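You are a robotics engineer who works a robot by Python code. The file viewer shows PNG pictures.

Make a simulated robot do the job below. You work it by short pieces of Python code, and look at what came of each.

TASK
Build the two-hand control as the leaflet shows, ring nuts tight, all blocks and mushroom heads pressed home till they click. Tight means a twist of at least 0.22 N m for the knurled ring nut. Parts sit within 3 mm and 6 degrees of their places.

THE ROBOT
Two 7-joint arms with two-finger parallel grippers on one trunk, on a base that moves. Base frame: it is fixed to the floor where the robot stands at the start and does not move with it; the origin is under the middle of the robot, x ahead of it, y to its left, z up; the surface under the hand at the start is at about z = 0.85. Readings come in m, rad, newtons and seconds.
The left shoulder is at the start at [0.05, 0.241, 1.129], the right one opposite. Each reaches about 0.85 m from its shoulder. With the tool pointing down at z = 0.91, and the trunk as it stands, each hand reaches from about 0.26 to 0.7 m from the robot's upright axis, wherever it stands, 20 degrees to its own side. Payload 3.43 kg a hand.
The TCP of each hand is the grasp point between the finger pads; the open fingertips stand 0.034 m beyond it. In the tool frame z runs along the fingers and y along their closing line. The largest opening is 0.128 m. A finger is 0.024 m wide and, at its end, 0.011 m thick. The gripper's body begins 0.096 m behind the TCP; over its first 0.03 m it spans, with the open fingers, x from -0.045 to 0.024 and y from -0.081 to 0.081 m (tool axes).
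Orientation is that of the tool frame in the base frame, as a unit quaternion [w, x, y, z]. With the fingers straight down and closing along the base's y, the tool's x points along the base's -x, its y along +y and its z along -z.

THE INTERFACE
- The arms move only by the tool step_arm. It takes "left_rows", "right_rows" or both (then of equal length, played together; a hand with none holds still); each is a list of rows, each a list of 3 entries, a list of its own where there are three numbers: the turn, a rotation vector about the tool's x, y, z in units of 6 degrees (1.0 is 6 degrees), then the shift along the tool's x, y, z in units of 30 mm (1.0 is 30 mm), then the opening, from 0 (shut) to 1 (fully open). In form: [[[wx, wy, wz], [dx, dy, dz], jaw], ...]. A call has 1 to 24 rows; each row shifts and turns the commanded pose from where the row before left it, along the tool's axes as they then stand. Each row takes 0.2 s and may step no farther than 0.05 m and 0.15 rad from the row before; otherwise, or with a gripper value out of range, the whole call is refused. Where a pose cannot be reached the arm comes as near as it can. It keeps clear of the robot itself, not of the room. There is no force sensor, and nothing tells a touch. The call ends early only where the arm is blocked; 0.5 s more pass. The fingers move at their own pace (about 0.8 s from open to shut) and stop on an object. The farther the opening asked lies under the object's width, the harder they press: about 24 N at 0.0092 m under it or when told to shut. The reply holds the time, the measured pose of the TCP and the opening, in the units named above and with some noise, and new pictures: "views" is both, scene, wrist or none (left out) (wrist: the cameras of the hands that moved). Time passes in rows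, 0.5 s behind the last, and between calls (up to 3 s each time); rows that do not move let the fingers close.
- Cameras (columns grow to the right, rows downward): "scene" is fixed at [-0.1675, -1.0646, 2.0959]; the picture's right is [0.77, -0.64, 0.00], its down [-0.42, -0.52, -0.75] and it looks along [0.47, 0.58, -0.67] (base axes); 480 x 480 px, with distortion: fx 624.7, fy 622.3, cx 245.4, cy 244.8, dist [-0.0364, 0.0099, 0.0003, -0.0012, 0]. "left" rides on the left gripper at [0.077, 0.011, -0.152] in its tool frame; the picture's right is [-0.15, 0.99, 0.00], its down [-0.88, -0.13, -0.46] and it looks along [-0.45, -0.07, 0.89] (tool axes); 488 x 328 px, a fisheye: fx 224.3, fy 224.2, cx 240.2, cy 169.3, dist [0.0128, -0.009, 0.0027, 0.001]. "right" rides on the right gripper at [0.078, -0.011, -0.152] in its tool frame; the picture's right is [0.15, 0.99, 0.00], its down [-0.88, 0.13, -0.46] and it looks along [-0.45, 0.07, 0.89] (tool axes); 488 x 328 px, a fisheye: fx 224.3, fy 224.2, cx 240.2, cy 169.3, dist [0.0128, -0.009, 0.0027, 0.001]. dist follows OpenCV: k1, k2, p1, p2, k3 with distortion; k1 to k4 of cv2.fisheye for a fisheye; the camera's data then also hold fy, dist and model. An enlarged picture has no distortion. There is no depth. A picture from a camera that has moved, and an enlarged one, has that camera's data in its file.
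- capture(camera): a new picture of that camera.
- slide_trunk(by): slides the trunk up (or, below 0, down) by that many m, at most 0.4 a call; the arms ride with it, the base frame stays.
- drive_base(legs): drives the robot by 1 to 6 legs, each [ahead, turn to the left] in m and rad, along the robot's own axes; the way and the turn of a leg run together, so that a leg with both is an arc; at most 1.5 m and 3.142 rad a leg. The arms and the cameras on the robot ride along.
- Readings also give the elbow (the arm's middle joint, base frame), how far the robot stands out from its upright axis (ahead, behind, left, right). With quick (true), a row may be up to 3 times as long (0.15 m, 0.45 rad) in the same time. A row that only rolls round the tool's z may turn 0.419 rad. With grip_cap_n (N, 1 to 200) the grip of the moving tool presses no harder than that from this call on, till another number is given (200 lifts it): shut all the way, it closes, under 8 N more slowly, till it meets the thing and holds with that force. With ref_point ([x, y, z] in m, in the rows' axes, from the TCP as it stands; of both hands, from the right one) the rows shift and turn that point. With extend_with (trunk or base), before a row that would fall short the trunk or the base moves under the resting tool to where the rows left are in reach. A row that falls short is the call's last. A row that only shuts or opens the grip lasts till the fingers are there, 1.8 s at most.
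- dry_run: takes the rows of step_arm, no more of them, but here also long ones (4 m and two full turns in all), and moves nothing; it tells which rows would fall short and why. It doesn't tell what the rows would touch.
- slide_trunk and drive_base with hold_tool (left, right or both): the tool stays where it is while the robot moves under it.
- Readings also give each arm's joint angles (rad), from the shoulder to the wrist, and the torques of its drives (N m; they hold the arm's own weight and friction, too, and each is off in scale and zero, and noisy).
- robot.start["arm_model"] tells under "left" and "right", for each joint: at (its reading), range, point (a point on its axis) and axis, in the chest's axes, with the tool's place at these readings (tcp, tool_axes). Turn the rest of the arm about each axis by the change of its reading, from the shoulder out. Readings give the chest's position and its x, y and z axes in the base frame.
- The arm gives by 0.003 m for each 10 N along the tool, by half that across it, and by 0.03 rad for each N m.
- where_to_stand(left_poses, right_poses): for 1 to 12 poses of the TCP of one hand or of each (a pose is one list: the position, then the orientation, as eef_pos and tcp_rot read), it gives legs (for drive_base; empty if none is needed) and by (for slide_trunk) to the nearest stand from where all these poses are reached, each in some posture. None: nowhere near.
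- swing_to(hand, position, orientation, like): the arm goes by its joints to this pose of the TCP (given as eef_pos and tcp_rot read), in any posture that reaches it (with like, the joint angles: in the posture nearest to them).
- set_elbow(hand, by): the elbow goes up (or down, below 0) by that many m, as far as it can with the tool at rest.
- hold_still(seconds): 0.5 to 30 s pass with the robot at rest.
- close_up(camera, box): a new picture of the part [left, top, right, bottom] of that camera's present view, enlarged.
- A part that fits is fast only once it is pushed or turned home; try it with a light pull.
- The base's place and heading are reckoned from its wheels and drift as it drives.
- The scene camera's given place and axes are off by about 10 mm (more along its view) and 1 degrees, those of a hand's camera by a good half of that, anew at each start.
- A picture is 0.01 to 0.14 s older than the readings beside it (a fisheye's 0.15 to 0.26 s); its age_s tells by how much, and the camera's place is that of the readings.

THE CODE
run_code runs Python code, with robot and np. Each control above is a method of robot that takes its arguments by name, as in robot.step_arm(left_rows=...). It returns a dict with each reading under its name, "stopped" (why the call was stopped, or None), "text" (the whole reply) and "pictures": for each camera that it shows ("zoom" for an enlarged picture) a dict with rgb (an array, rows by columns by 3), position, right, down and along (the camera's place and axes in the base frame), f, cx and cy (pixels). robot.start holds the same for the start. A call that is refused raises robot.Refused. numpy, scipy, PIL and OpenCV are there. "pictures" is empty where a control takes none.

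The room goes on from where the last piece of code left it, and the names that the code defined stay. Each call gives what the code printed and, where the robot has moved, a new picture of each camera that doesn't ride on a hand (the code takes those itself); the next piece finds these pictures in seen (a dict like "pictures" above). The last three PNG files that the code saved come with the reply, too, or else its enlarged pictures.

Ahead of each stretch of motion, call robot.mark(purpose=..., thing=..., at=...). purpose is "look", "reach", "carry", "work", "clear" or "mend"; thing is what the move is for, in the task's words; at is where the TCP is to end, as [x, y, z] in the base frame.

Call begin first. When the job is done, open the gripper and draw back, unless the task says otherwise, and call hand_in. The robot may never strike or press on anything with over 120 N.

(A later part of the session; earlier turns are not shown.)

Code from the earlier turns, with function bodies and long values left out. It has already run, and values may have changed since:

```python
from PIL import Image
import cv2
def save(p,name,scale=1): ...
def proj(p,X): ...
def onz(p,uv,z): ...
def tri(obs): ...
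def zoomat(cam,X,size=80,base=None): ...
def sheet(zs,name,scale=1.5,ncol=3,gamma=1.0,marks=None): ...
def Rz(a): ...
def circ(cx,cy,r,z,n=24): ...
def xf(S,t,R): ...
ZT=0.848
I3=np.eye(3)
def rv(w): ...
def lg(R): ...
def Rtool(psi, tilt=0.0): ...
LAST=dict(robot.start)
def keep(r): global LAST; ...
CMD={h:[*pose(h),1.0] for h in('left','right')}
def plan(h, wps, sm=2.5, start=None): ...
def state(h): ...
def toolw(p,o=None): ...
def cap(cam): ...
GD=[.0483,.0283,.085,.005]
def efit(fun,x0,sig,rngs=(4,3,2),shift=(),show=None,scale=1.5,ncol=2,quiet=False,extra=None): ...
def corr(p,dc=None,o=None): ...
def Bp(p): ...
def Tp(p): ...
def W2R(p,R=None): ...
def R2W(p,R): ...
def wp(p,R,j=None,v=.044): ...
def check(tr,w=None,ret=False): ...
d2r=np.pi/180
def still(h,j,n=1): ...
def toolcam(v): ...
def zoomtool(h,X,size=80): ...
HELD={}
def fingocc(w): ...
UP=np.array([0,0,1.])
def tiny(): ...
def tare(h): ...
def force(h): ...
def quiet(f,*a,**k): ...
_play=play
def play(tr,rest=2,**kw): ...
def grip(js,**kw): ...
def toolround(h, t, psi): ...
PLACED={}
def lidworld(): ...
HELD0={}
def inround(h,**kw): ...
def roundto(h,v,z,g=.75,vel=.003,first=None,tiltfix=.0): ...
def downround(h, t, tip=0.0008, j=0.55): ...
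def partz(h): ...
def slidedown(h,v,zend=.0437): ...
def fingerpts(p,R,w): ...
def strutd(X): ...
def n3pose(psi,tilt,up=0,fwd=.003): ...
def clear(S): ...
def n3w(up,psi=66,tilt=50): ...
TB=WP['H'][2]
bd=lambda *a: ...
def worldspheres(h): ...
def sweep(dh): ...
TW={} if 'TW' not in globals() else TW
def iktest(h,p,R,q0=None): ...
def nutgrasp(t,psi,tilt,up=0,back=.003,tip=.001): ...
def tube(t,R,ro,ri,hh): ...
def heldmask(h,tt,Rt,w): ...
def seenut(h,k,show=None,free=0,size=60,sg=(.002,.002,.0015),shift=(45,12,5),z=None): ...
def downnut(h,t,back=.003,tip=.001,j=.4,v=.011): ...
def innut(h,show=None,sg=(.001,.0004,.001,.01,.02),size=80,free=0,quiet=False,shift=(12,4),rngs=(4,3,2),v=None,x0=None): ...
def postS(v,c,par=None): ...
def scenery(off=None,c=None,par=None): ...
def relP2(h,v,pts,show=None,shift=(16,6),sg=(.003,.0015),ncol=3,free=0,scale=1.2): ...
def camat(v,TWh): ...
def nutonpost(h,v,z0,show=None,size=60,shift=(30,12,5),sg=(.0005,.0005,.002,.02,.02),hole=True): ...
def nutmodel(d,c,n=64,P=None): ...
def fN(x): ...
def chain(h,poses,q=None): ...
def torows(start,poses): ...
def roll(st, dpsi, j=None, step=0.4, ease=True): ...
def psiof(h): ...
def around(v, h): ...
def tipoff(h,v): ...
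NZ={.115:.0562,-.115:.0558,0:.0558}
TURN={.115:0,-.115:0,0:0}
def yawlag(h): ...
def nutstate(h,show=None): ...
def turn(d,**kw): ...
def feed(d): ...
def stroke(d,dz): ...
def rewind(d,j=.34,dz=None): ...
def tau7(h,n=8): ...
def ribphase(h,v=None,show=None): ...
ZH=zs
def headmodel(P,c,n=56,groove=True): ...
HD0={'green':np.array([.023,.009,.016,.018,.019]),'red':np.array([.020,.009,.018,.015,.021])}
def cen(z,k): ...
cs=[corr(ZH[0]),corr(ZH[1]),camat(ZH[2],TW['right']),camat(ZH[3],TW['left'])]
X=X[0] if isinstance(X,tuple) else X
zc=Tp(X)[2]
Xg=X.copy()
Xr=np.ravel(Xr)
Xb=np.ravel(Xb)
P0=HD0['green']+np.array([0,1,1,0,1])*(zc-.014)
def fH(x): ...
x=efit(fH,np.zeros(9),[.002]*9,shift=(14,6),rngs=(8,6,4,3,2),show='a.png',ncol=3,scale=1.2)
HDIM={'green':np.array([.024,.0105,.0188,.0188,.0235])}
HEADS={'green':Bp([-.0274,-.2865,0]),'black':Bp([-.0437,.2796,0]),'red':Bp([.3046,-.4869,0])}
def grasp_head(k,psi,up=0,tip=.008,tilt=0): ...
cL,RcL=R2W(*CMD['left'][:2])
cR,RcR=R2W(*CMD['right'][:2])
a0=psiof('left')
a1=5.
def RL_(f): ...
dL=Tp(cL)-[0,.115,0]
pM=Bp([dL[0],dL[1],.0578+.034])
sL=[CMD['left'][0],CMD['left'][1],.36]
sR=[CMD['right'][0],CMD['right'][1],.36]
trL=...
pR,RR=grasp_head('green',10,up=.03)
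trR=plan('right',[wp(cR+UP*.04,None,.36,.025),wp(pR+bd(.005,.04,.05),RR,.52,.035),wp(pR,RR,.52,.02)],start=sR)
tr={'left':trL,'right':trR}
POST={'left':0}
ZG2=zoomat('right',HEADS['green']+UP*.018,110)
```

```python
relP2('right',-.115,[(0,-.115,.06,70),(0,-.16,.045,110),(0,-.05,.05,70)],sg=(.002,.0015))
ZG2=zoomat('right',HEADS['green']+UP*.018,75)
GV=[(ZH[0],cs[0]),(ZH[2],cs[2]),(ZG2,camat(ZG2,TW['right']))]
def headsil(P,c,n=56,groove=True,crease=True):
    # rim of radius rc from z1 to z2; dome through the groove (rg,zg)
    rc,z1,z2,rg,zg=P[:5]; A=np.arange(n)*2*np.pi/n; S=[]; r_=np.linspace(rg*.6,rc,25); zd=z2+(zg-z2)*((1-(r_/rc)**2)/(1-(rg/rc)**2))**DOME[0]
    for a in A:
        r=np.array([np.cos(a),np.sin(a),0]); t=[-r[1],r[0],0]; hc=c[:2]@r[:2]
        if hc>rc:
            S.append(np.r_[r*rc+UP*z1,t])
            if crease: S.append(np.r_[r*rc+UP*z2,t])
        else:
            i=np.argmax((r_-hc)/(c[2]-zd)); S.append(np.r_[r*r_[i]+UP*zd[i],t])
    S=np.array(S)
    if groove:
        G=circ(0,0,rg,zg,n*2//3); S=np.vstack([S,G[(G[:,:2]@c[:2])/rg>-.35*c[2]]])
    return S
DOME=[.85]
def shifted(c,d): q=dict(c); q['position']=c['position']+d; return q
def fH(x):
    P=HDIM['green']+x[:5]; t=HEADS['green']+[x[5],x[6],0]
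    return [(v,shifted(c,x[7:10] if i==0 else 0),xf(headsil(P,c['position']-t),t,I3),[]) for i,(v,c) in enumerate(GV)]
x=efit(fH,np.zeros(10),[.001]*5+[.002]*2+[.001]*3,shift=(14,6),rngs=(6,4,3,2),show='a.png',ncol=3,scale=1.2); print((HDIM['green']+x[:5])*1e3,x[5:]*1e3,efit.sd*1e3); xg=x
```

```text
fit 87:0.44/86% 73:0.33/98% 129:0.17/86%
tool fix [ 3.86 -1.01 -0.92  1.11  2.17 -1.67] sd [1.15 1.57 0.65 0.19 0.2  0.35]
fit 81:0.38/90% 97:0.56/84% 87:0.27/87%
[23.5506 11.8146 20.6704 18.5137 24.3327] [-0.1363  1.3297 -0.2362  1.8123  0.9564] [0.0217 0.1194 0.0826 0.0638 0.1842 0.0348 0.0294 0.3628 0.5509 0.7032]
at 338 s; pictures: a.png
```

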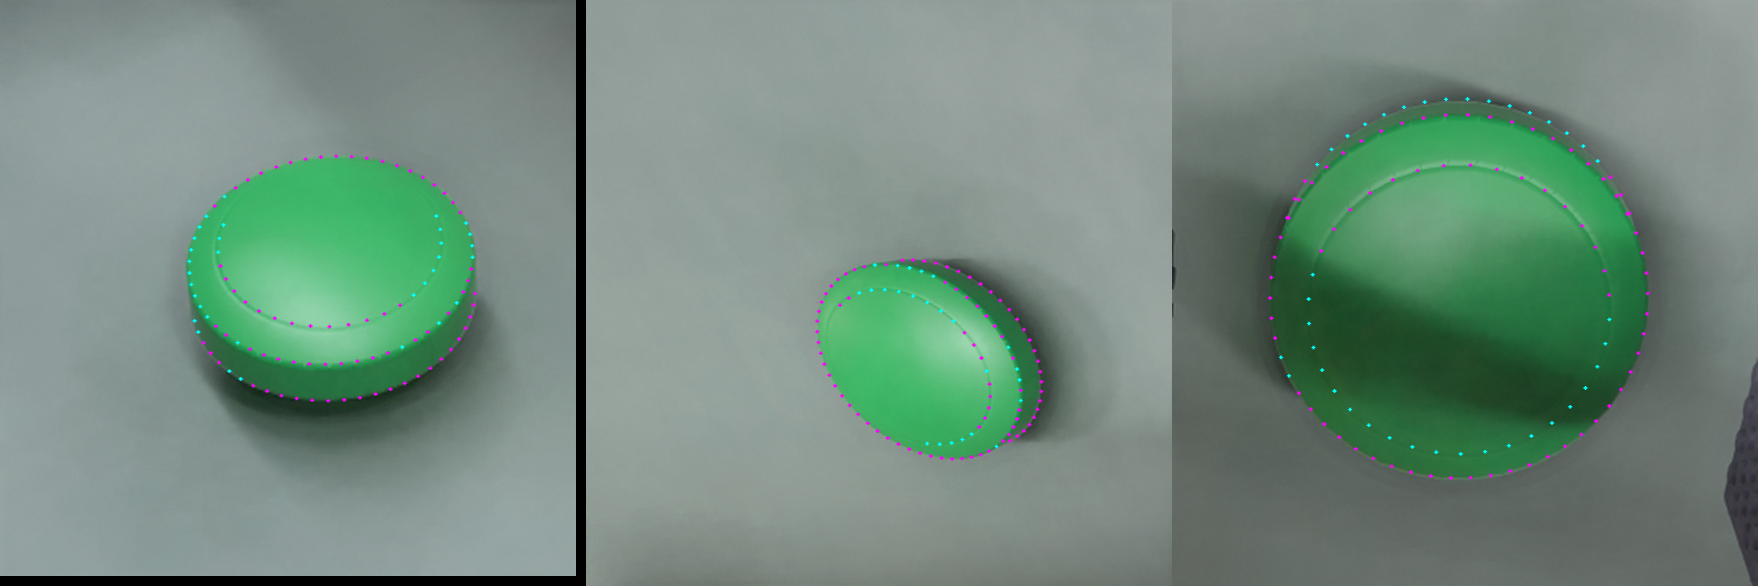

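```python
def fH(x):
    P=HDIM['green']+x[:5]; t=HEADS['green']+[x[5],x[6],0]; DOME[0]=.85+x[16]
    return [(v,shifted(c,x[7+3*i:10+3*i]),xf(headsil(P,c['position']-t),t,I3),[]) for i,(v,c) in enumerate(GV)]
x=efit(fH,np.r_[xg[:10],np.zeros(7)],[.001]*5+[.002]*2+[.001]*3+[.0007]*6+[.15],shift=(6,),rngs=(6,4,3,2),show='a.png',ncol=3,scale=1.2); print((HDIM['green']+x[:5])*1e3,x[5:]*1e3,efit.sd*1e3)
```

```text
fit 83:0.50/85% 91:0.36/89% 91:0.36/94%
[23.6779 11.6742 20.1507 18.7499 24.2049] [-0.027   1.2969 -0.0694  1.6438  0.6326  0.199   0.1914 -0.0431 -0.2942 -0.1048  0.5878 71.8732] [  0.0445   0.4314   0.4295   0.0595   0.4391   0.4475   0.4604   0.5398   0.7066   0.7548   0.445    0.5145   0.4553   0.4424   0.462    0.4258
 108.6717]
at 338 s; pictures: a.png
```

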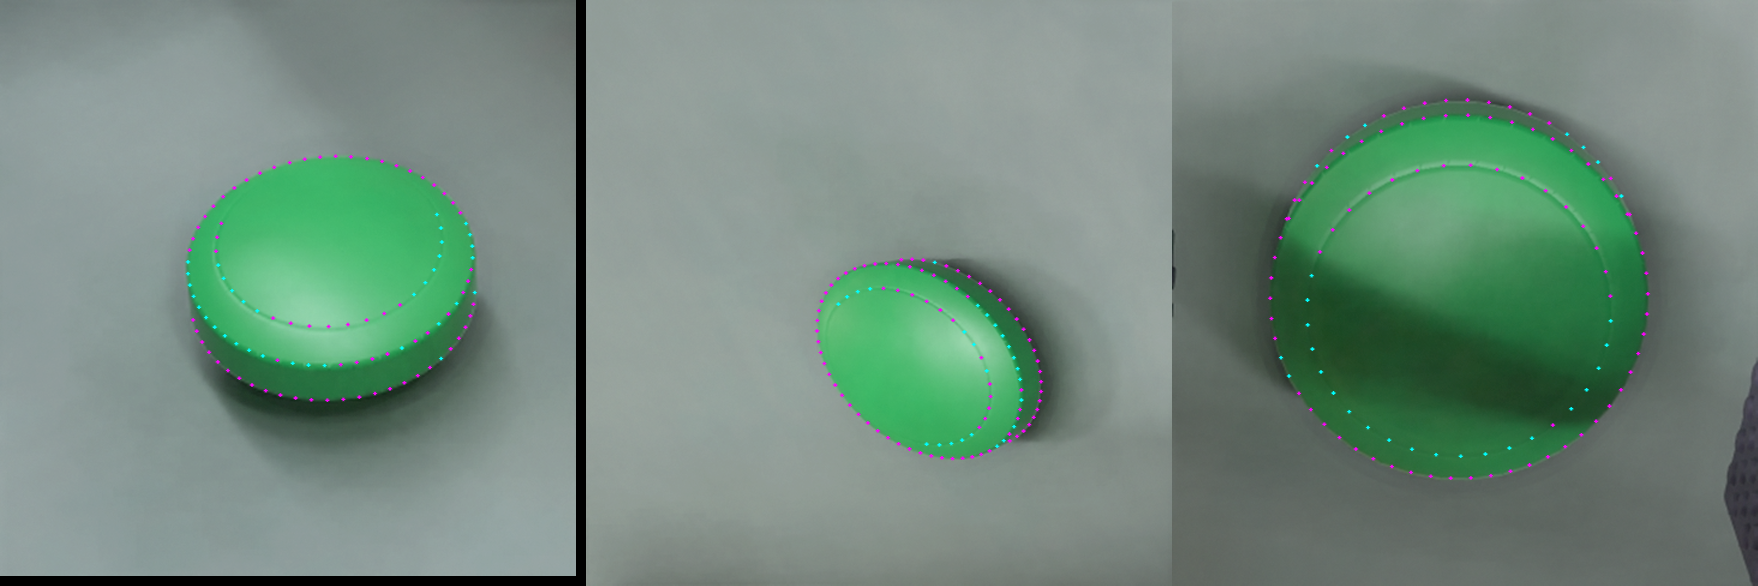

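```python
HDIM['green']=HDIM['green']+x[:5]; HDIM['black']=HDIM['green']; HEADS['green']=HEADS['green']+[x[5],x[6],0]; DOME[0]=.92
def seehead(h,k,show=None,size=85,sg=(.003,.003,.0015),shift=(40,12,5),cam=None,free=0):
    t0=HEADS[k]; z=zoomat(h,t0+UP*.018,size); c=corr(z) if cam is None else camat(z,cam); tw,Rw=toolw(z) if cam is None else cam; fo=[('b',tw+Rw@a[1],Rw,np.array(a[3])+.0006) for a in fingocc(z['w'])]; cl=c['position']-t0
    x=efit(lambda x:[(z,c,xf(headsil(HDIM[k]+x[3:],cl),t0+x[:3],I3),fo)],np.zeros(8),list(sg)+[0,free*.001,0,free*.001,free*.001],shift=shift,show=show); t=t0+x[:3]; seehead.x=x; seehead.v=(z,c)
    print(k,'seen at',(x[:3]@Rz(TB)*1e3).round(2),'tips vs head',((tw+Rw[:,2]*.034-t)@Rz(TB)*1e3).round(2)); return t
def downhead(h,t,tip=.009,j=.5,v=.011):
    tw,Rw=toolw(cap(h)); c=R2W(*CMD[h][:2]); tgt=np.array([t[0],t[1],t[2]+tip])-Rw[:,2]*.034
    return plan(h,[wp(c[0]+tgt-tw,None,j,v)])
tg=seehead('right','green')
c=R2W(*CMD['left'][:2])[0]; tL=plan('left',[wp(c+bd(-.0001,-.0005,.0003),None,.36,.001)],sm=1); tL+=[[tL[-1][0],tL[-1][1],0]]*5
robot.mark(purpose='reach',thing='green mushroom head',at=W2R(grasp_head('green',10,tip=.009)[0])[0].tolist())
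play({'right':downhead('right',tg),'left':tL},rest=1,grip_cap_n=200)
tg=seehead('right','green',show='b.png'); print(force('right')); nutstate('left','a.png')
```

```text
fit 89:0.25/100%
green seen at [-0.38 -2.25  0.71] tips vs head [ 2.06  0.97 36.63]
fit 91:0.38/97%
green seen at [-1.76 -2.61  0.67] tips vs head [-1.22 -0.9  10.26]
[ 0.4922  0.2443 -0.6328]
left tips vs post mm [-1.35 -0.12 56.54] tilt mrad [-7. -2.] psi 5 q7 1.541
fit 116:0.22/95%
nut on post 0 offset [ 0.12 -0.04] z 55.54 tilt [ 1. -1.] sd [0.08 0.04 0.16 3.4  2.92]
left turned 0 lag mrad -0.7 tau7 -0.06 F [ 0.3 -0.4 -1.3] w 0.0326 err [-2.5  0.4 -1.2]
at 339 s; pictures: scene, b.png, a.png
```

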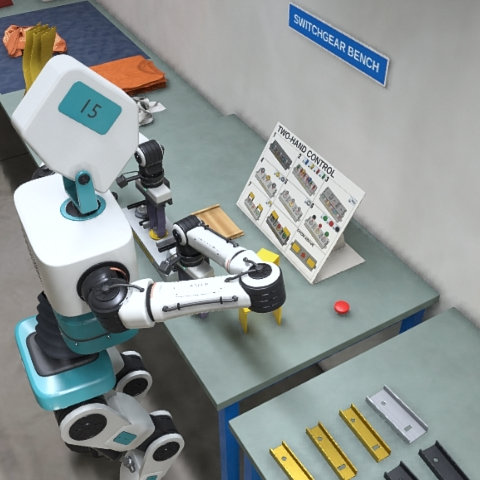

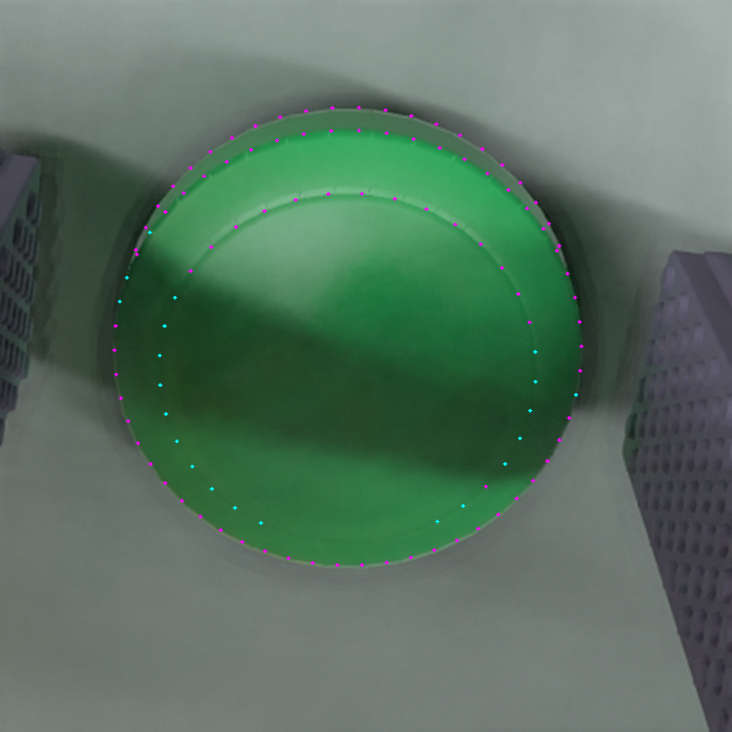

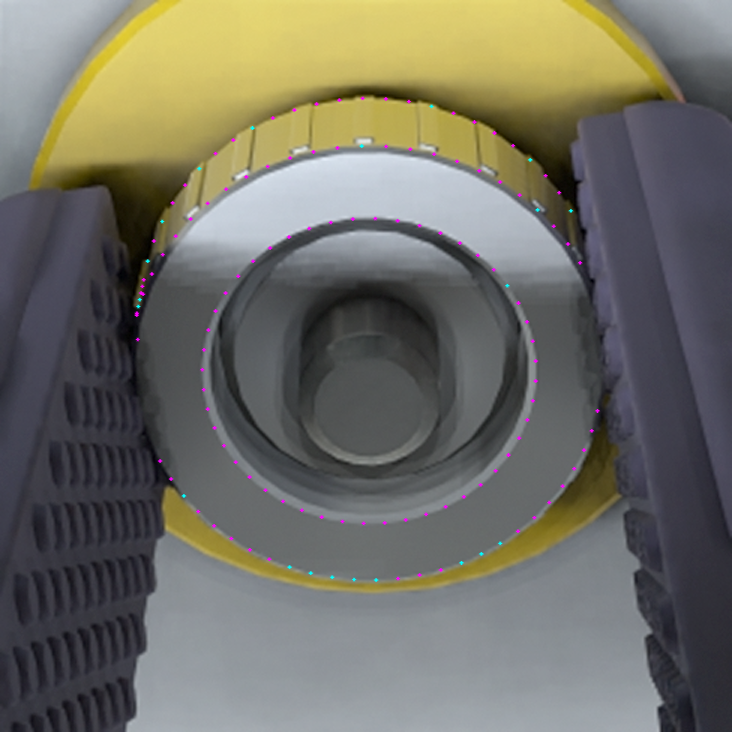

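```python
tr=stroke({'left':248},{'left':.0013}); tr['right']=still('right',0,len(tr['left'])); check(tr)
robot.mark(purpose='work',thing='ring nut',at=CMD['left'][0].tolist())
play(tr,rest=0); TURN[0]+=248; nutstate('left','a.png')
def inhead(h,show=None,sg=(.001,.0005,.0004,.003,.006),size=90,shift=(14,5)):
    k,t0,R0=HELD[h]; v=zoomtool(h,t0+R0[:,2]*.018,size); cam=toolcam(v); fo=[('b',a[1],a[2],np.array(a[3])+.0006) for a in fingocc(v['w'])]; cl=R0.T@(cam['position']-t0); S=headsil(HDIM[k],cl)
    def P(x):
        R=rv([x[3],x[4],0])@R0; return t0+x[:3]+(R0-R)[:,2]*.016,R
    x=efit(lambda x:[(v,cam,xf(S,*P(x)),fo)],np.zeros(5),sg,shift=shift,show=show); t,R=P(x); HELD[h]=[k,t,R]
    print(h,k,'in hand mm',(t*1e3).round(2),'change',(x*1e3).round(2),'sd',(efit.sd*1e3).round(2),'up',R[:,2].round(4),'w',v['w'])
def takehead(h,k,show=None):
    t=seehead(h,k); tw,Rw=toolw(cap(h)); HELD[h]=[k,Rw.T@(t-tw),Rw.T@I3]; HELD0[h]=list(HELD[h]); print('bench by reading',(t[2]-ZT)*1e3); inhead(h,show=show)
takehead('right','green','b.png'); state('right')
```

```text
rows 13 near: {'left housing': '0.012@1'}
left ik err 0.0000 q end [ 1.59  0.98 -1.4   2.39  1.71 -1.69 -2.79] q7 range -2.79 1.53
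right ik err 0.0000 q end [ 1.77  0.55 -1.77  2.32  1.63 -1.39  1.54] q7 range 1.54 1.54
every row is in reach
left tips vs post mm [ 0.48 -0.87 55.3 ] tilt mrad [-6. -1.] psi 117 q7 -2.779
fit 114:0.25/88%
nut on post 0 offset [-0.    0.16] z 54.45 tilt [ 1. -1.] sd [0.05 0.08 0.16 3.04 3.53]
left turned 248 lag mrad -0.7 tau7 -0.11 F [ 3.8 -3.2 -1.7] w 0.0324 err [ 0.1 -2.8 -1.4]
fit 81:0.38/100%
green seen at [-0.25 -3.27  1.04] tips vs head [-1.59 -0.08 10.06]
bench by reading 1.0447649082290233
fit 83:0.33/98%
right green in hand mm [-1.56 -0.2  44.07] change [ 0.02 -0.03  0.01  0.95  1.74] sd [0.08 0.04 0.21 2.73 3.82] up [ 0.001  -0.0027 -1.    ] w 0.0461
right p [ 0.4594 -0.1009  0.896 ] err mm [-0.09 -0.97  0.74] rot mrad [-3.7  2.7 -1.3] w 0.0461 q [ 1.78  0.54 -1.77  2.32  1.64 -1.39  1.54] tau [10.73 -0.18  4.83 -0.33  0.04  0.09 -0.01]
at 342 s; pictures: scene, a.png, b.png
```

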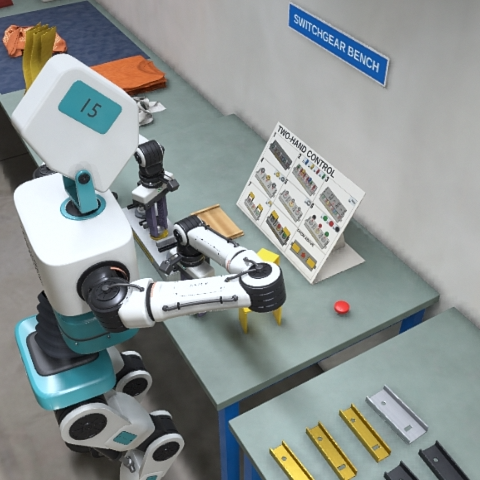

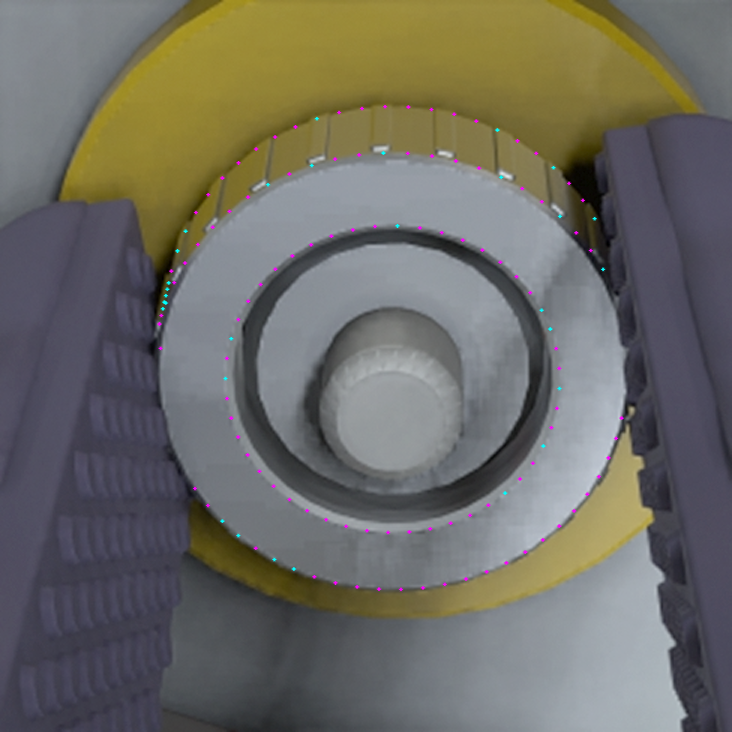

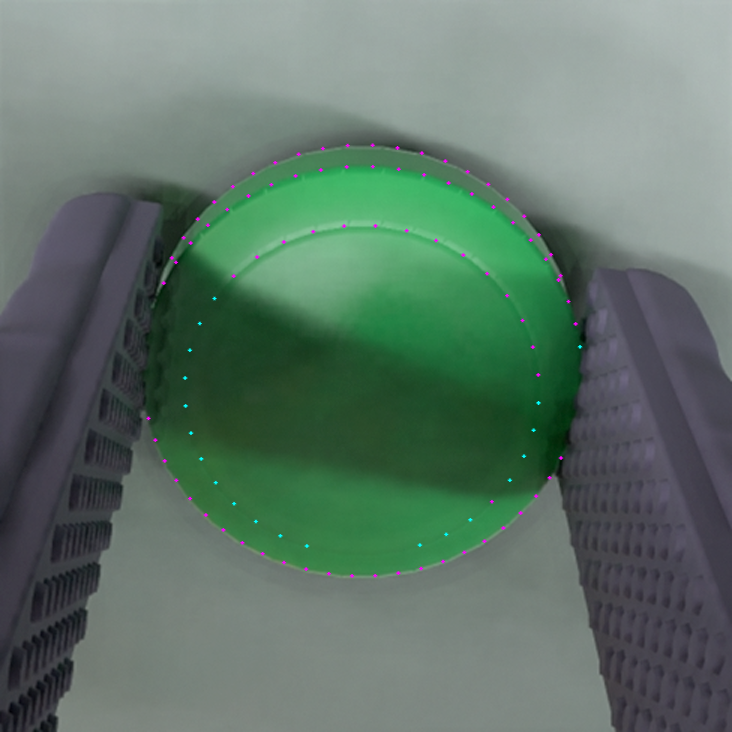

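```python
A={'left':320}
tr=rewind(A); check(tr); _play(tr); tare('left')
play(stroke(A,{'left':.0007}),rest=0); TURN[0]+=320; nutstate('left')
_play(rewind(A)); tare('left')
play(stroke(A,{'left':.0012}),rest=0); TURN[0]+=320; nutstate('left','a.png')
```

```text
rows 17 near: {'left housing': '0.012@1'}
left ik err 0.0000 q end [ 1.79  0.99 -1.62  2.39  1.75 -1.57  2.78] q7 range -2.79 2.78
every row is in reach
left tips vs post mm [ 0.05 -0.25 54.92] tilt mrad [-1. -1.] psi 117 q7 -2.775
fit 107:0.20/95%
nut on post 0 offset [-0.02 -0.13] z 53.99 tilt [2. 1.] sd [0.04 0.07 0.16 3.01 3.38]
left turned 568 lag mrad 1.9 tau7 -0.1 F [ 2.6 -1.6  0.1] w 0.0315 err [ 0.5 -0.3 -0.9]
left tips vs post mm [-0.01 -0.09 54.88] tilt mrad [ 1. -1.] psi 117 q7 -2.779
fit 106:0.23/96%
nut on post 0 offset [0.03 0.02] z 52.19 tilt [ 1. -0.] sd [0.05 0.08 0.17 3.11 3.57]
left turned 888 lag mrad 2.6 tau7 -0.13 F [ 1.4  1.3 -2.8] w 0.0315 err [ 1.3 -1.2 -0.1]
at 359 s; pictures: scene, a.png
```

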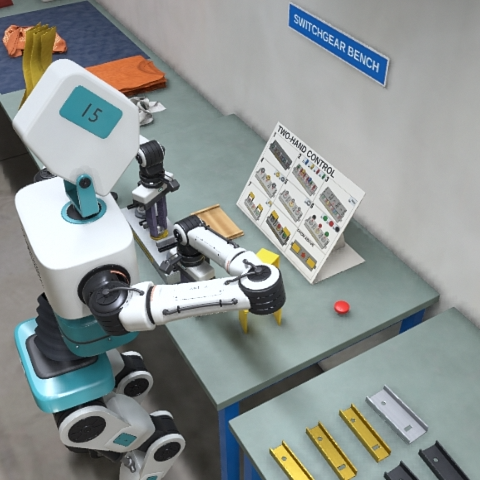

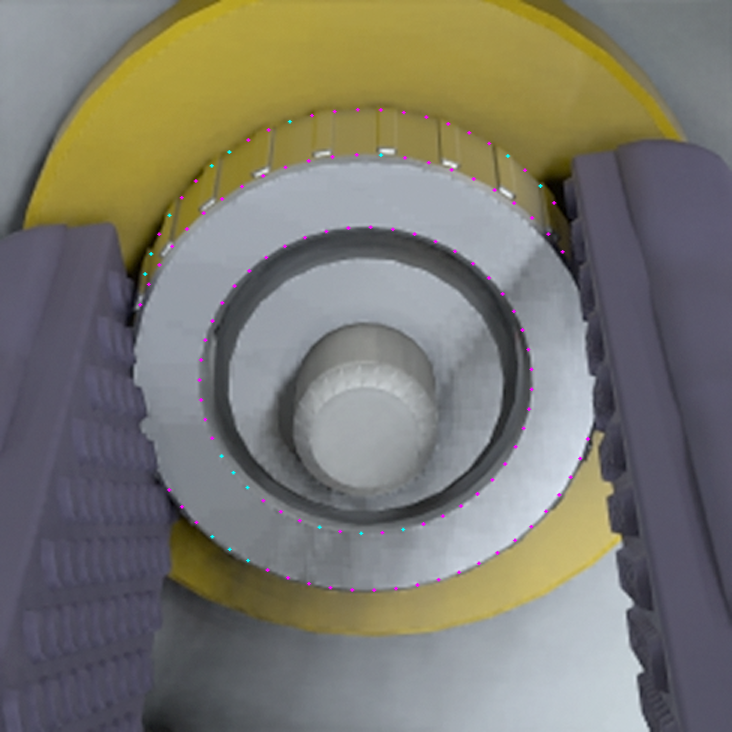

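```python
_play(rewind(A)); tare('left')
play(stroke({'left':225},{'left':.0011}),rest=0); TURN[0]+=225
T7=lambda:-(LAST['left_joint torques'][6]+.06)
print(TURN[0],T7(),LAST['left_grip_width']); nutstate('left','a.png'); ribphase('left')
for i in range(7):
    if T7()>.36 or LAST['left_joint angles'][6]<-2.7: break
    _play({'left':[[CMD['left'][0],CMD['left'][1]@rv([0,0,11*d2r]),0]]}); TURN[0]+=11; print(TURN[0],T7(),LAST['left_grip_width'],LAST['left_joint angles'][6])
    quiet(relP2,'left',0,around(0,'left'),sg=(.002,.0015)); ribphase('left')
nutstate('left','a.png')
```

```text
1113 0.21000000000000002 0.033
left tips vs post mm [-0.76 -0.69 52.99] tilt mrad [2. 5.] psi -148 q7 -1.121
fit 126:0.20/96%
nut on post 0 offset [-0.05 -0.08] z 51.17 tilt [-1. -0.] sd [0.07 0.04 0.14 3.17 3.  ]
left turned 1113 lag mrad 6.4 tau7 -0.27 F [ 1.8 -1.9 -2.4] w 0.033 err [-0.2 -2.4 -1.5]
left rib phase 9.01 deg amp 4.4 row 8
1124 0.06 0.0317 -1.309
left rib phase 11.04 deg amp 3.2 row 7
1135 0.18 0.0318 -1.491
left rib phase 9.67 deg amp 1.9 row 5
1146 0.28 0.0327 -1.689
left rib phase 8.29 deg amp 4.1 row 8
1157 0.21000000000000002 0.033 -1.888
left rib phase 2.37 deg amp 7.4 row 8
1168 0.14 0.0317 -2.084
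left rib phase 8.13 deg amp 15.8 row 8
1179 0.25 0.0325 -2.269
left rib phase 8.13 deg amp 17.5 row 8
1190 0.26 0.0331 -2.461
left rib phase 1.57 deg amp 15.2 row 8
left tips vs post mm [-0.32  0.27 54.58] tilt mrad [2. 1.] psi 135 q7 -2.461
fit 119:0.19/90%
nut on post 0 offset [ 0.01 -0.09] z 51.68 tilt [1. 2.] sd [0.06 0.07 0.16 3.23 3.27]
left turned 1190 lag mrad 7.4 tau7 -0.32 F [ 0.1 -0.4  2.3] w 0.0331 err [ 0.6 -1.4 -0.7]
at 372 s; pictures: scene, a.png
```

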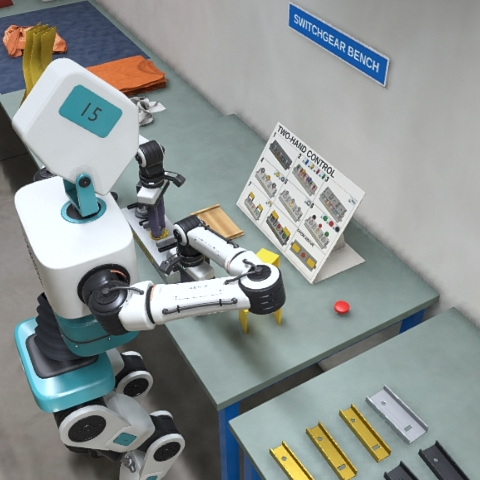

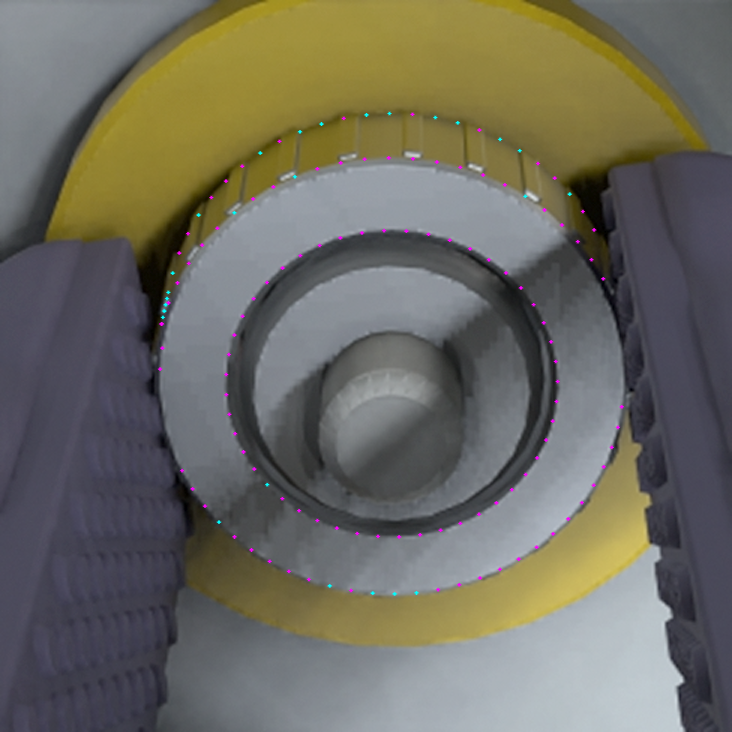

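```python
NZ[0]=.051
def ph(h):
    quiet(relP2,h,POST[h],around(POST[h],h),sg=(.002,.0015)); return ribphase(h)
ph('left'); ph('left')
tr=rewind({'left':24},j=.31); tr['left']=[[p-UP*.001*(i>0),R,j] for i,(p,R,j) in enumerate(tr['left'])]
t=still('left',.31); t+=plan('left',[(CMD['left'][0]-UP*.001,CMD['left'][1]@rv([0,0,-24*d2r]),.31)],sm=1,start=t[-1]); t+=[[t[-1][0],t[-1][1],0]]
_play({'left':t},grip_cap_n=200); TURN[0]-=24; print(TURN[0],T7(),LAST['left_grip_width']); ph('left')
for i in range(5):
    _play({'left':[[CMD['left'][0],CMD['left'][1]@rv([0,0,4*d2r]),0]]}); TURN[0]+=4; print(TURN[0],round(T7(),2),LAST['left_grip_width'],LAST['left_joint angles'][6]); ph('left')
    if T7()>.36: break
tiny()
```

```text
left rib phase 1.56 deg amp 15.1 row 8
left rib phase 1.57 deg amp 15.0 row 8
1166 -0.06999999999999999 0.0321
left rib phase 7.90 deg amp 12.6 row 8
1170 0.41 0.032 -2.1
left rib phase 5.65 deg amp 15.8 row 8
at 376 s; pictures: scene, t.png
```

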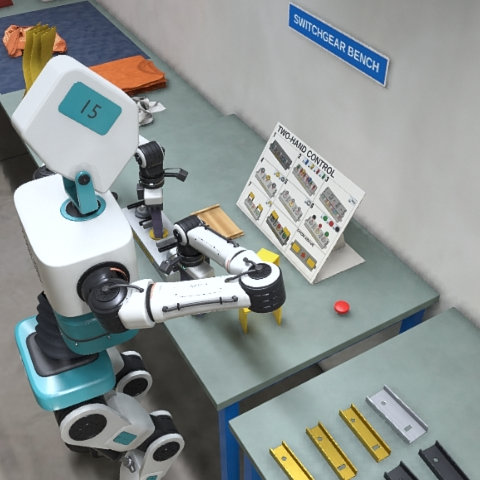

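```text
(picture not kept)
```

```python
def ribstrip(h,v=None):
    v=POST[h] if v is None else v; t0=Bp([0,v,NZ[v]]); z=zoomat(h,t0+UP*.005,50); c=camat(z,TW[h]); cl=c['position']-t0; a0=np.arctan2(cl[1],cl[0])-TB; a0=np.round(a0/np.radians(15))*np.radians(15)
    A=TB+a0+np.radians(np.arange(-60,60,.1)); Z=np.linspace(.0135,0,110); X=t0+np.stack([.0172*np.cos(A)[None]+0*Z[:,None],.0172*np.sin(A)[None]+0*Z[:,None],Z[:,None]+0*A[None]],-1)
    uv=proj(c,X.reshape(-1,3)).reshape(len(Z),len(A),2).astype(np.float32); im=cv2.remap(z['rgb'],uv[...,0],uv[...,1],cv2.INTER_CUBIC)
    for i in range(0,1200,150): im[:12,i]=(255,0,255)
    return im
ph('left'); s1=ribstrip('left')
robot.mark(purpose='clear',thing='ring nut',at=(CMD['left'][0]+UP*.03).tolist())
grip({'left':.36}); keep(robot.hold_still(seconds=.5)); ph('left'); s2=ribstrip('left')
ribphase('left',.115); ribphase('left',-.115); s3=ribstrip('left',.115); s4=ribstrip('left',-.115)
Image.fromarray(np.vstack([s1,s2,s3,s4])).save('a.png'); nutstate('left','b.png')
```

```text
left rib phase 5.66 deg amp 15.7 row 8
left rib phase 7.92 deg amp 14.4 row 8
left rib phase 3.38 deg amp 1.3 row 0
left rib phase 12.77 deg amp 15.0 row 8
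left tips vs post mm [-0.64  0.25 52.1 ] tilt mrad [ 2. -3.] psi 155 q7 -2.117
fit 131:0.24/93%
nut on post 0 offset [-0.02 -0.01] z 51.38 tilt [1. 1.] sd [0.07 0.05 0.15 3.25 3.01]
left turned 1170 lag mrad -0.0 tau7 -0.06 F [ 0.1 -0.1 -0.4] w 0.0459 err [ 0.2 -1.2 -0.7]
at 377 s; pictures: scene, a.png, b.png
```

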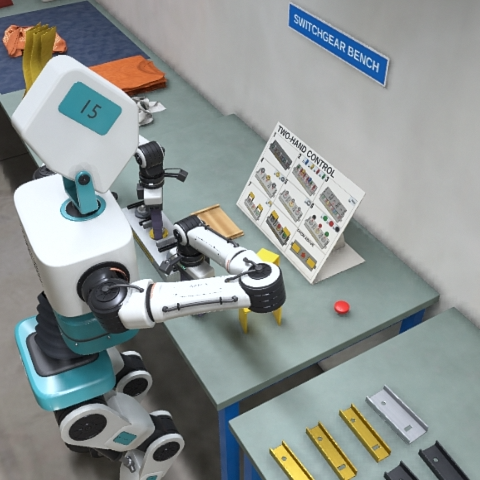

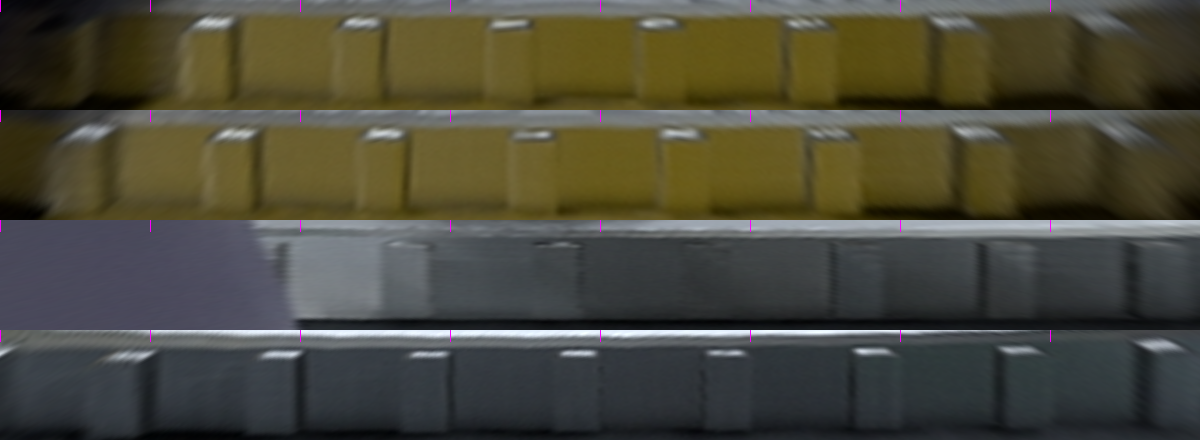

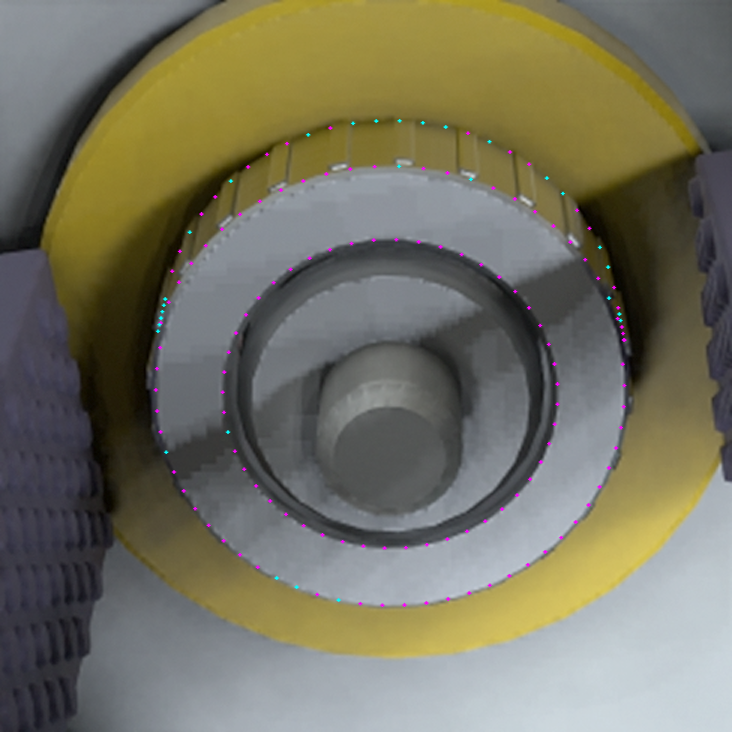

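```python
PLACED[(0,'nut')]=.0511
relP2('left',0,around(0,'left')+[(0,.115,.06,50),(0,-.115,.06,50)],sg=(.002,.0015),show='b.png',scale=.9,ncol=4)
for v in(.115,0,-.115): nutonpost('left',v,.0511,shift=(12,5),sg=(.0005,.0005,.001,.005,.005),size=50)
Image.fromarray(np.vstack([ribstrip('left',v) for v in(.115,0,-.115)])).save('a.png')
b=cap('scene'); sheet([zoomat('scene',Bp([0,v,.055]),26,b) for v in(.115,0,-.115)],'c.png',1.2,3)
```

```text
fit 72:0.28/97% 97:0.35/95% 104:0.32/91% 81:0.24/98% 112:0.14/96% 35:0.68/80% 74:0.40/100%
tool fix [ 2.83  0.92  0.13  0.64  1.56 -0.1 ] sd [0.31 0.7  0.22 0.02 0.01 0.03]
fit 67:0.16/95%
nut on post 0.115 offset [0.01 0.12] z 51.57 tilt [2. 1.] sd [0.1  0.34 0.36 3.16 3.82]
fit 131:0.21/95%
nut on post 0 offset [-0.09  0.09] z 51.03 tilt [1. 1.] sd [0.07 0.05 0.15 3.22 3.  ]
fit 146:0.19/93%
nut on post -0.115 offset [-0.13 -0.19] z 50.76 tilt [ 1. -1.] sd [0.06 0.08 0.15 2.81 2.87]
at 377 s; pictures: b.png, a.png, c.png
```

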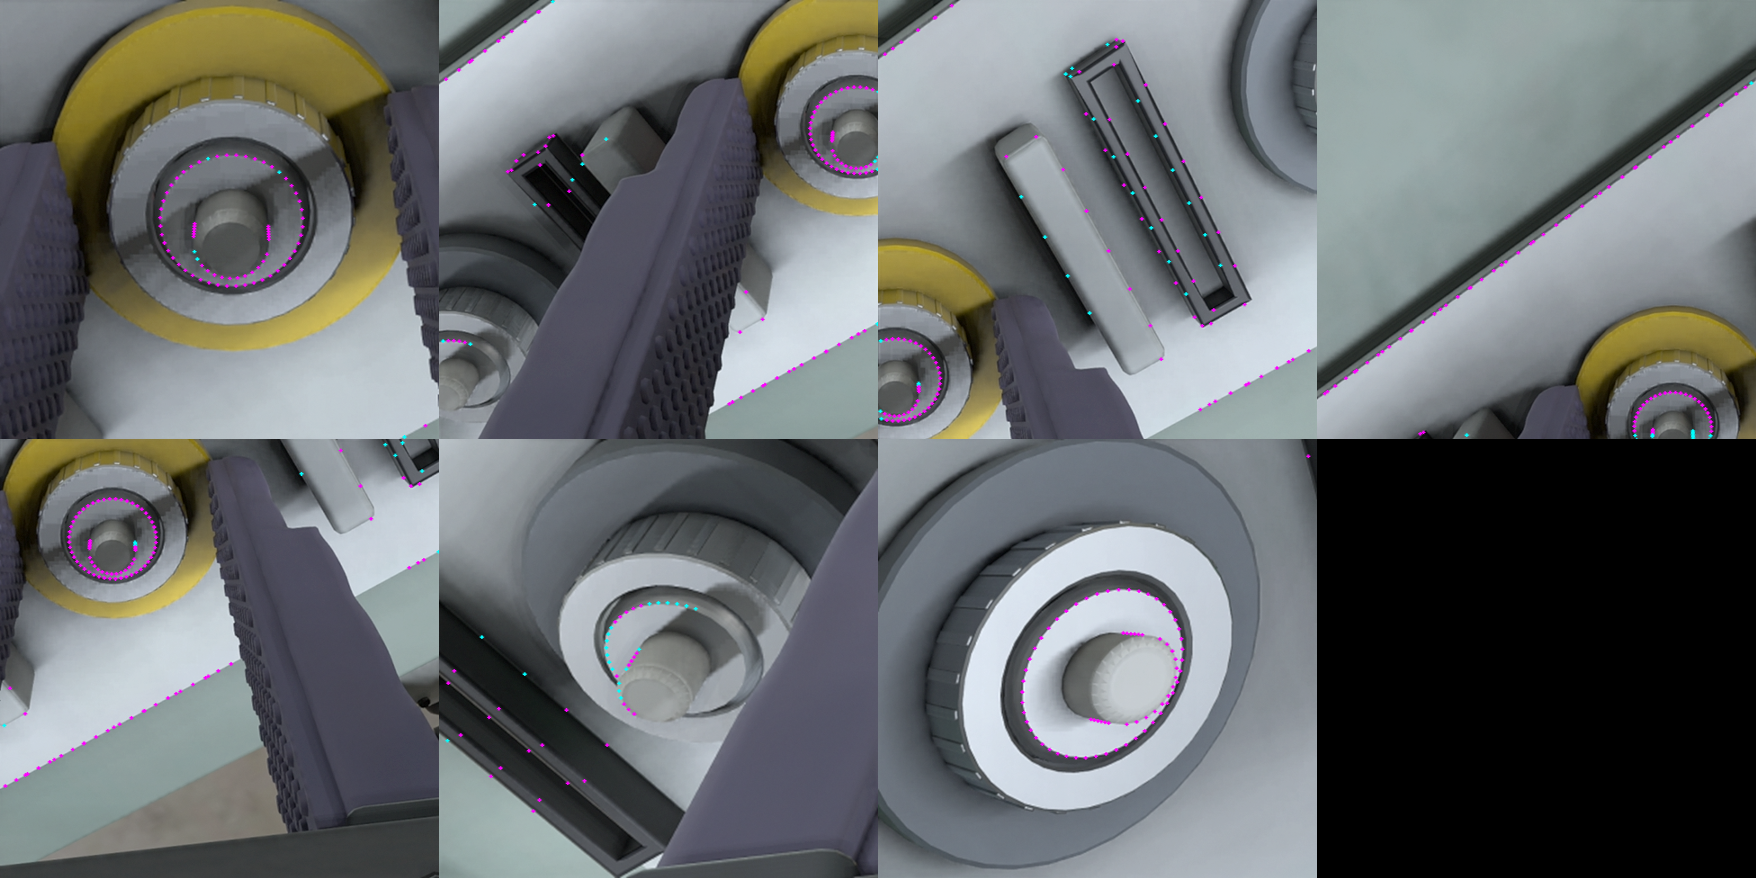

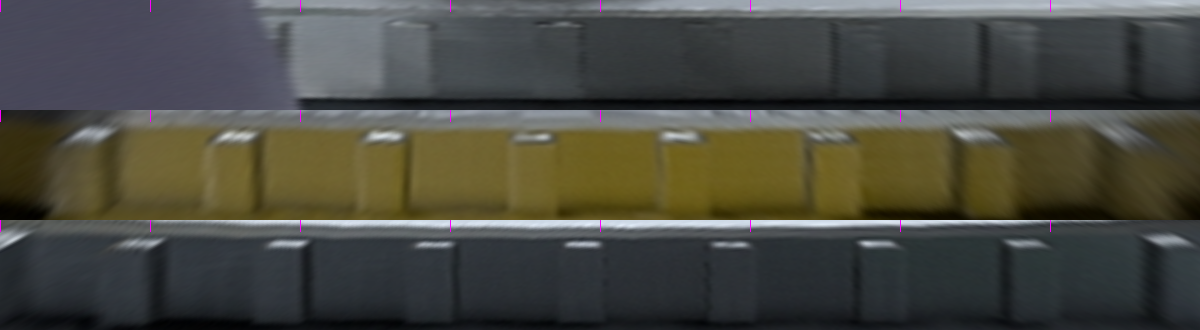

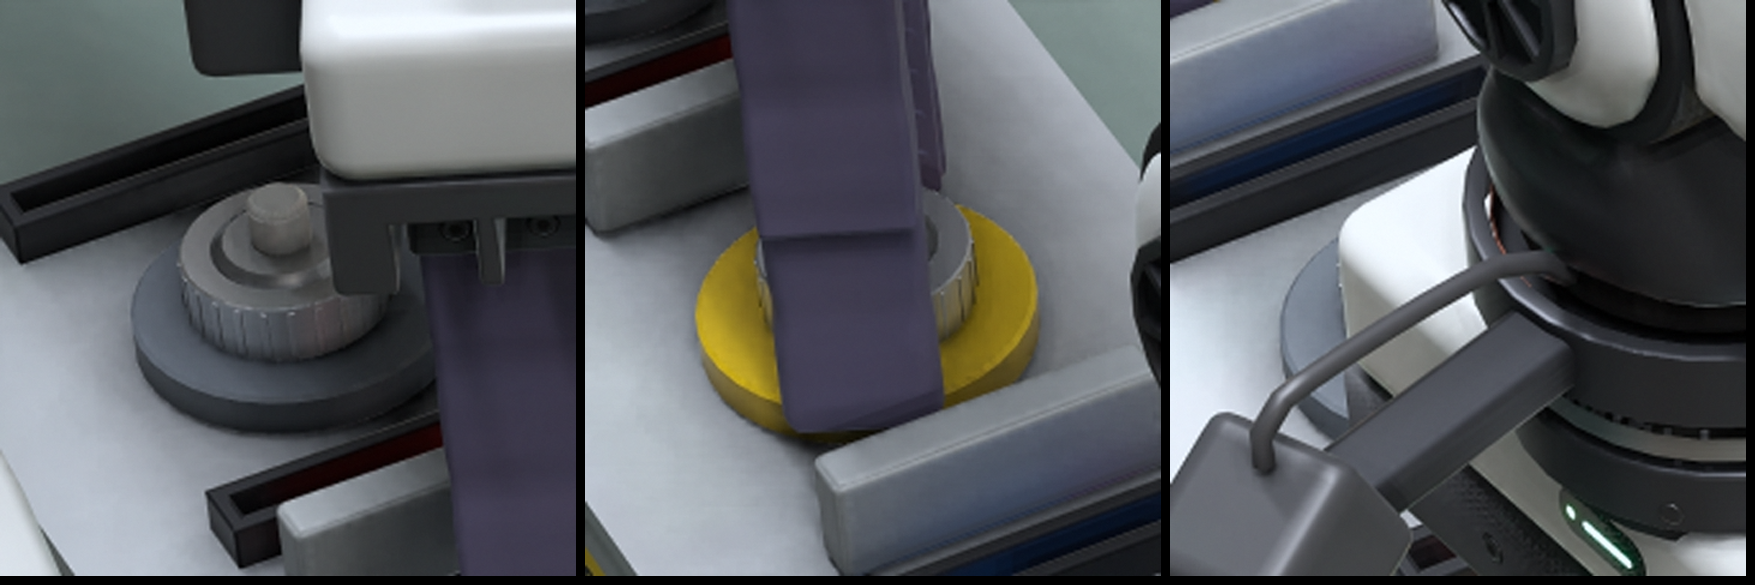

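```python
cL,RcL=R2W(*CMD['left'][:2]); cR,RcR=R2W(*CMD['right'][:2])
pL,RL=grasp_head('black',-145,up=.03); RLm=RcL@rv(lg(RcL.T@RL)*.15)
trL=plan('left',[wp(cL+UP*.04,RLm,.36,.025),wp(pL+bd(.005,-.04,.055),RL,.52,.04),wp(pL,RL,.52,.02)])
HELD['right'][2]=HELD0['right'][2].copy(); pR,RR=toolround('right',Bp([0,-.115,.0795]),10)
trR=still('right',0,4)+plan('right',[wp(cR+UP*.04,None,None,.025),wp(pR+bd(-.018,-.125,.02),RR,None,.035),wp(pR+bd(0,-.012,.018),RR,None,.035),wp(pR,RR,None,.012)])
tr={'left':trL,'right':trR}; check(tr)
for t in trR[4:]: print((Tp(R2W(t[0],t[1])[0])-[0,0,.044]).round(3),end=' ')
```

```text
rows 16 near: {'left housing': '0.012@0', 'right housing': '0.045@15'}
left ik err 0.0000 q end [ 1.61  1.93 -1.5   2.21  1.62 -1.66 -2.22] q7 range -2.22 -1.95
right ik err 0.0000 q end [ 1.91 -0.02 -1.61  1.74  1.9  -1.48  1.53] q7 range 1.52 1.54
every row is in reach
[-0.029 -0.287  0.005] [-0.029 -0.287  0.019] [-0.028 -0.281  0.041] [-0.025 -0.267  0.066] [-0.021 -0.244  0.086] [-0.016 -0.217  0.097] [-0.011 -0.185  0.099] [-0.006 -0.154  0.098] [-0.003 -0.131  0.094] [-0.001 -0.12   0.087] [-0.001 -0.116  0.081] [-0.001 -0.115  0.08 ]
at 377 s; pictures: scene
```

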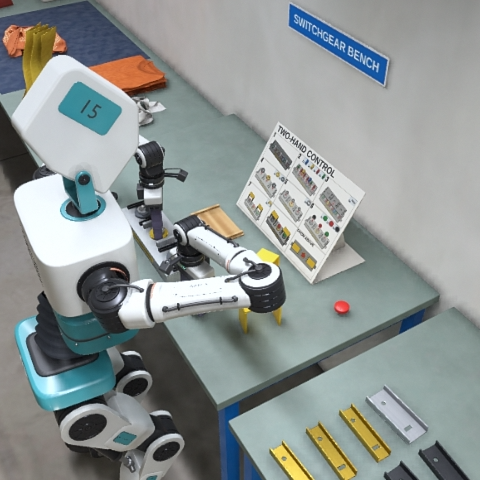

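```python
trL=plan('left',[wp(cL+UP*.042,RLm,.36,.013),wp(pL+bd(.005,-.04,.06),RL,.52,.04),wp(pL,RL,.52,.02)],sm=2)
P_=[(Tp(R2W(t[0],t[1])[0])-[0,0,.034]).round(3) for t in trL]; print(P_[:9])
assert all(p[1]<.004 for p in P_[:6] if p[2]<.075)
tr={'left':trL,'right':trR}; check(tr)
robot.mark(purpose='carry',thing='green mushroom head',at=W2R(pR)[0].tolist())
play(tr); tare('left'); tare('right')
def heldshape(k,t,R):
    if k in HDIM:
        rc,z1,z2,rg,zg=HDIM[k]; return [('c',t,R,rc+.0008,z1-.001,z2+.001),('c',t,R,rg+.002,z2,zg+.003),('c',t,R,.012,-.001,z1)]
    return [('b',t+R@[0,0,GD[2]-GD[3]/2],R,(GD[0]+.0008,GD[1]+.0008,GD[3]/2+.0005))]+[('b',t+R@[s*(GD[0]-GD[3]/2),0,GD[2]/2],R,(GD[3]/2+.0006,GD[1]+.0006,GD[2]/2)) for s in(-1,1)]
inhead('right'); relP2('right',-.115,around(-.115,'right')+[(0,0,.06,60)],show='a.png',sg=(.002,.0015),scale=.9)
tb=seehead('left','black',show='b.png')
```

```text
[array([-0.001, -0.   ,  0.056]), array([-0.001, -0.   ,  0.065]), array([-0.001, -0.   ,  0.078]), array([-0.002,  0.004,  0.089]), array([-0.005,  0.023,  0.095]), array([-0.01 ,  0.057,  0.096]), array([-0.016,  0.092,  0.096]), array([-0.021,  0.127,  0.096]), array([-0.027,  0.162,  0.097])]
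rows 16 near: {'left housing': '0.011@0', 'right housing': '0.045@15'}
left ik err 0.0000 q end [ 1.62  1.93 -1.51  2.21  1.62 -1.67 -2.22] q7 range -2.22 -1.95
right ik err 0.0000 q end [ 1.91 -0.02 -1.61  1.74  1.9  -1.48  1.53] q7 range 1.52 1.54
every row is in reach
fit 79:0.28/89%
right green in hand mm [-1.52 -0.24 43.78] change [ 0.03 -0.01 -0.29  1.29  0.32] sd [0.08 0.04 0.21 2.71 3.69] up [ 0.0024 -0.0024 -1.    ] w 0.0461
fit 1:1.04/0% 83:0.20/100% 53:0.29/94% 39:0.29/89% 78:0.29/96% 69:0.33/86%
tool fix [-1.52 -3.3  -0.61  1.78  1.1  -1.16] sd [1.32 1.34 0.53 0.06 0.07 0.1 ]
right green vs post mm [ 1.29  1.88 78.95] up [-3.  2.] F [0. 0. 0.]
fit 102:0.18/96%
black seen at [-1.7   2.52  1.1 ] tips vs head [ 0.14 -3.91 36.46]
at 381 s; pictures: scene, a.png, b.png
```

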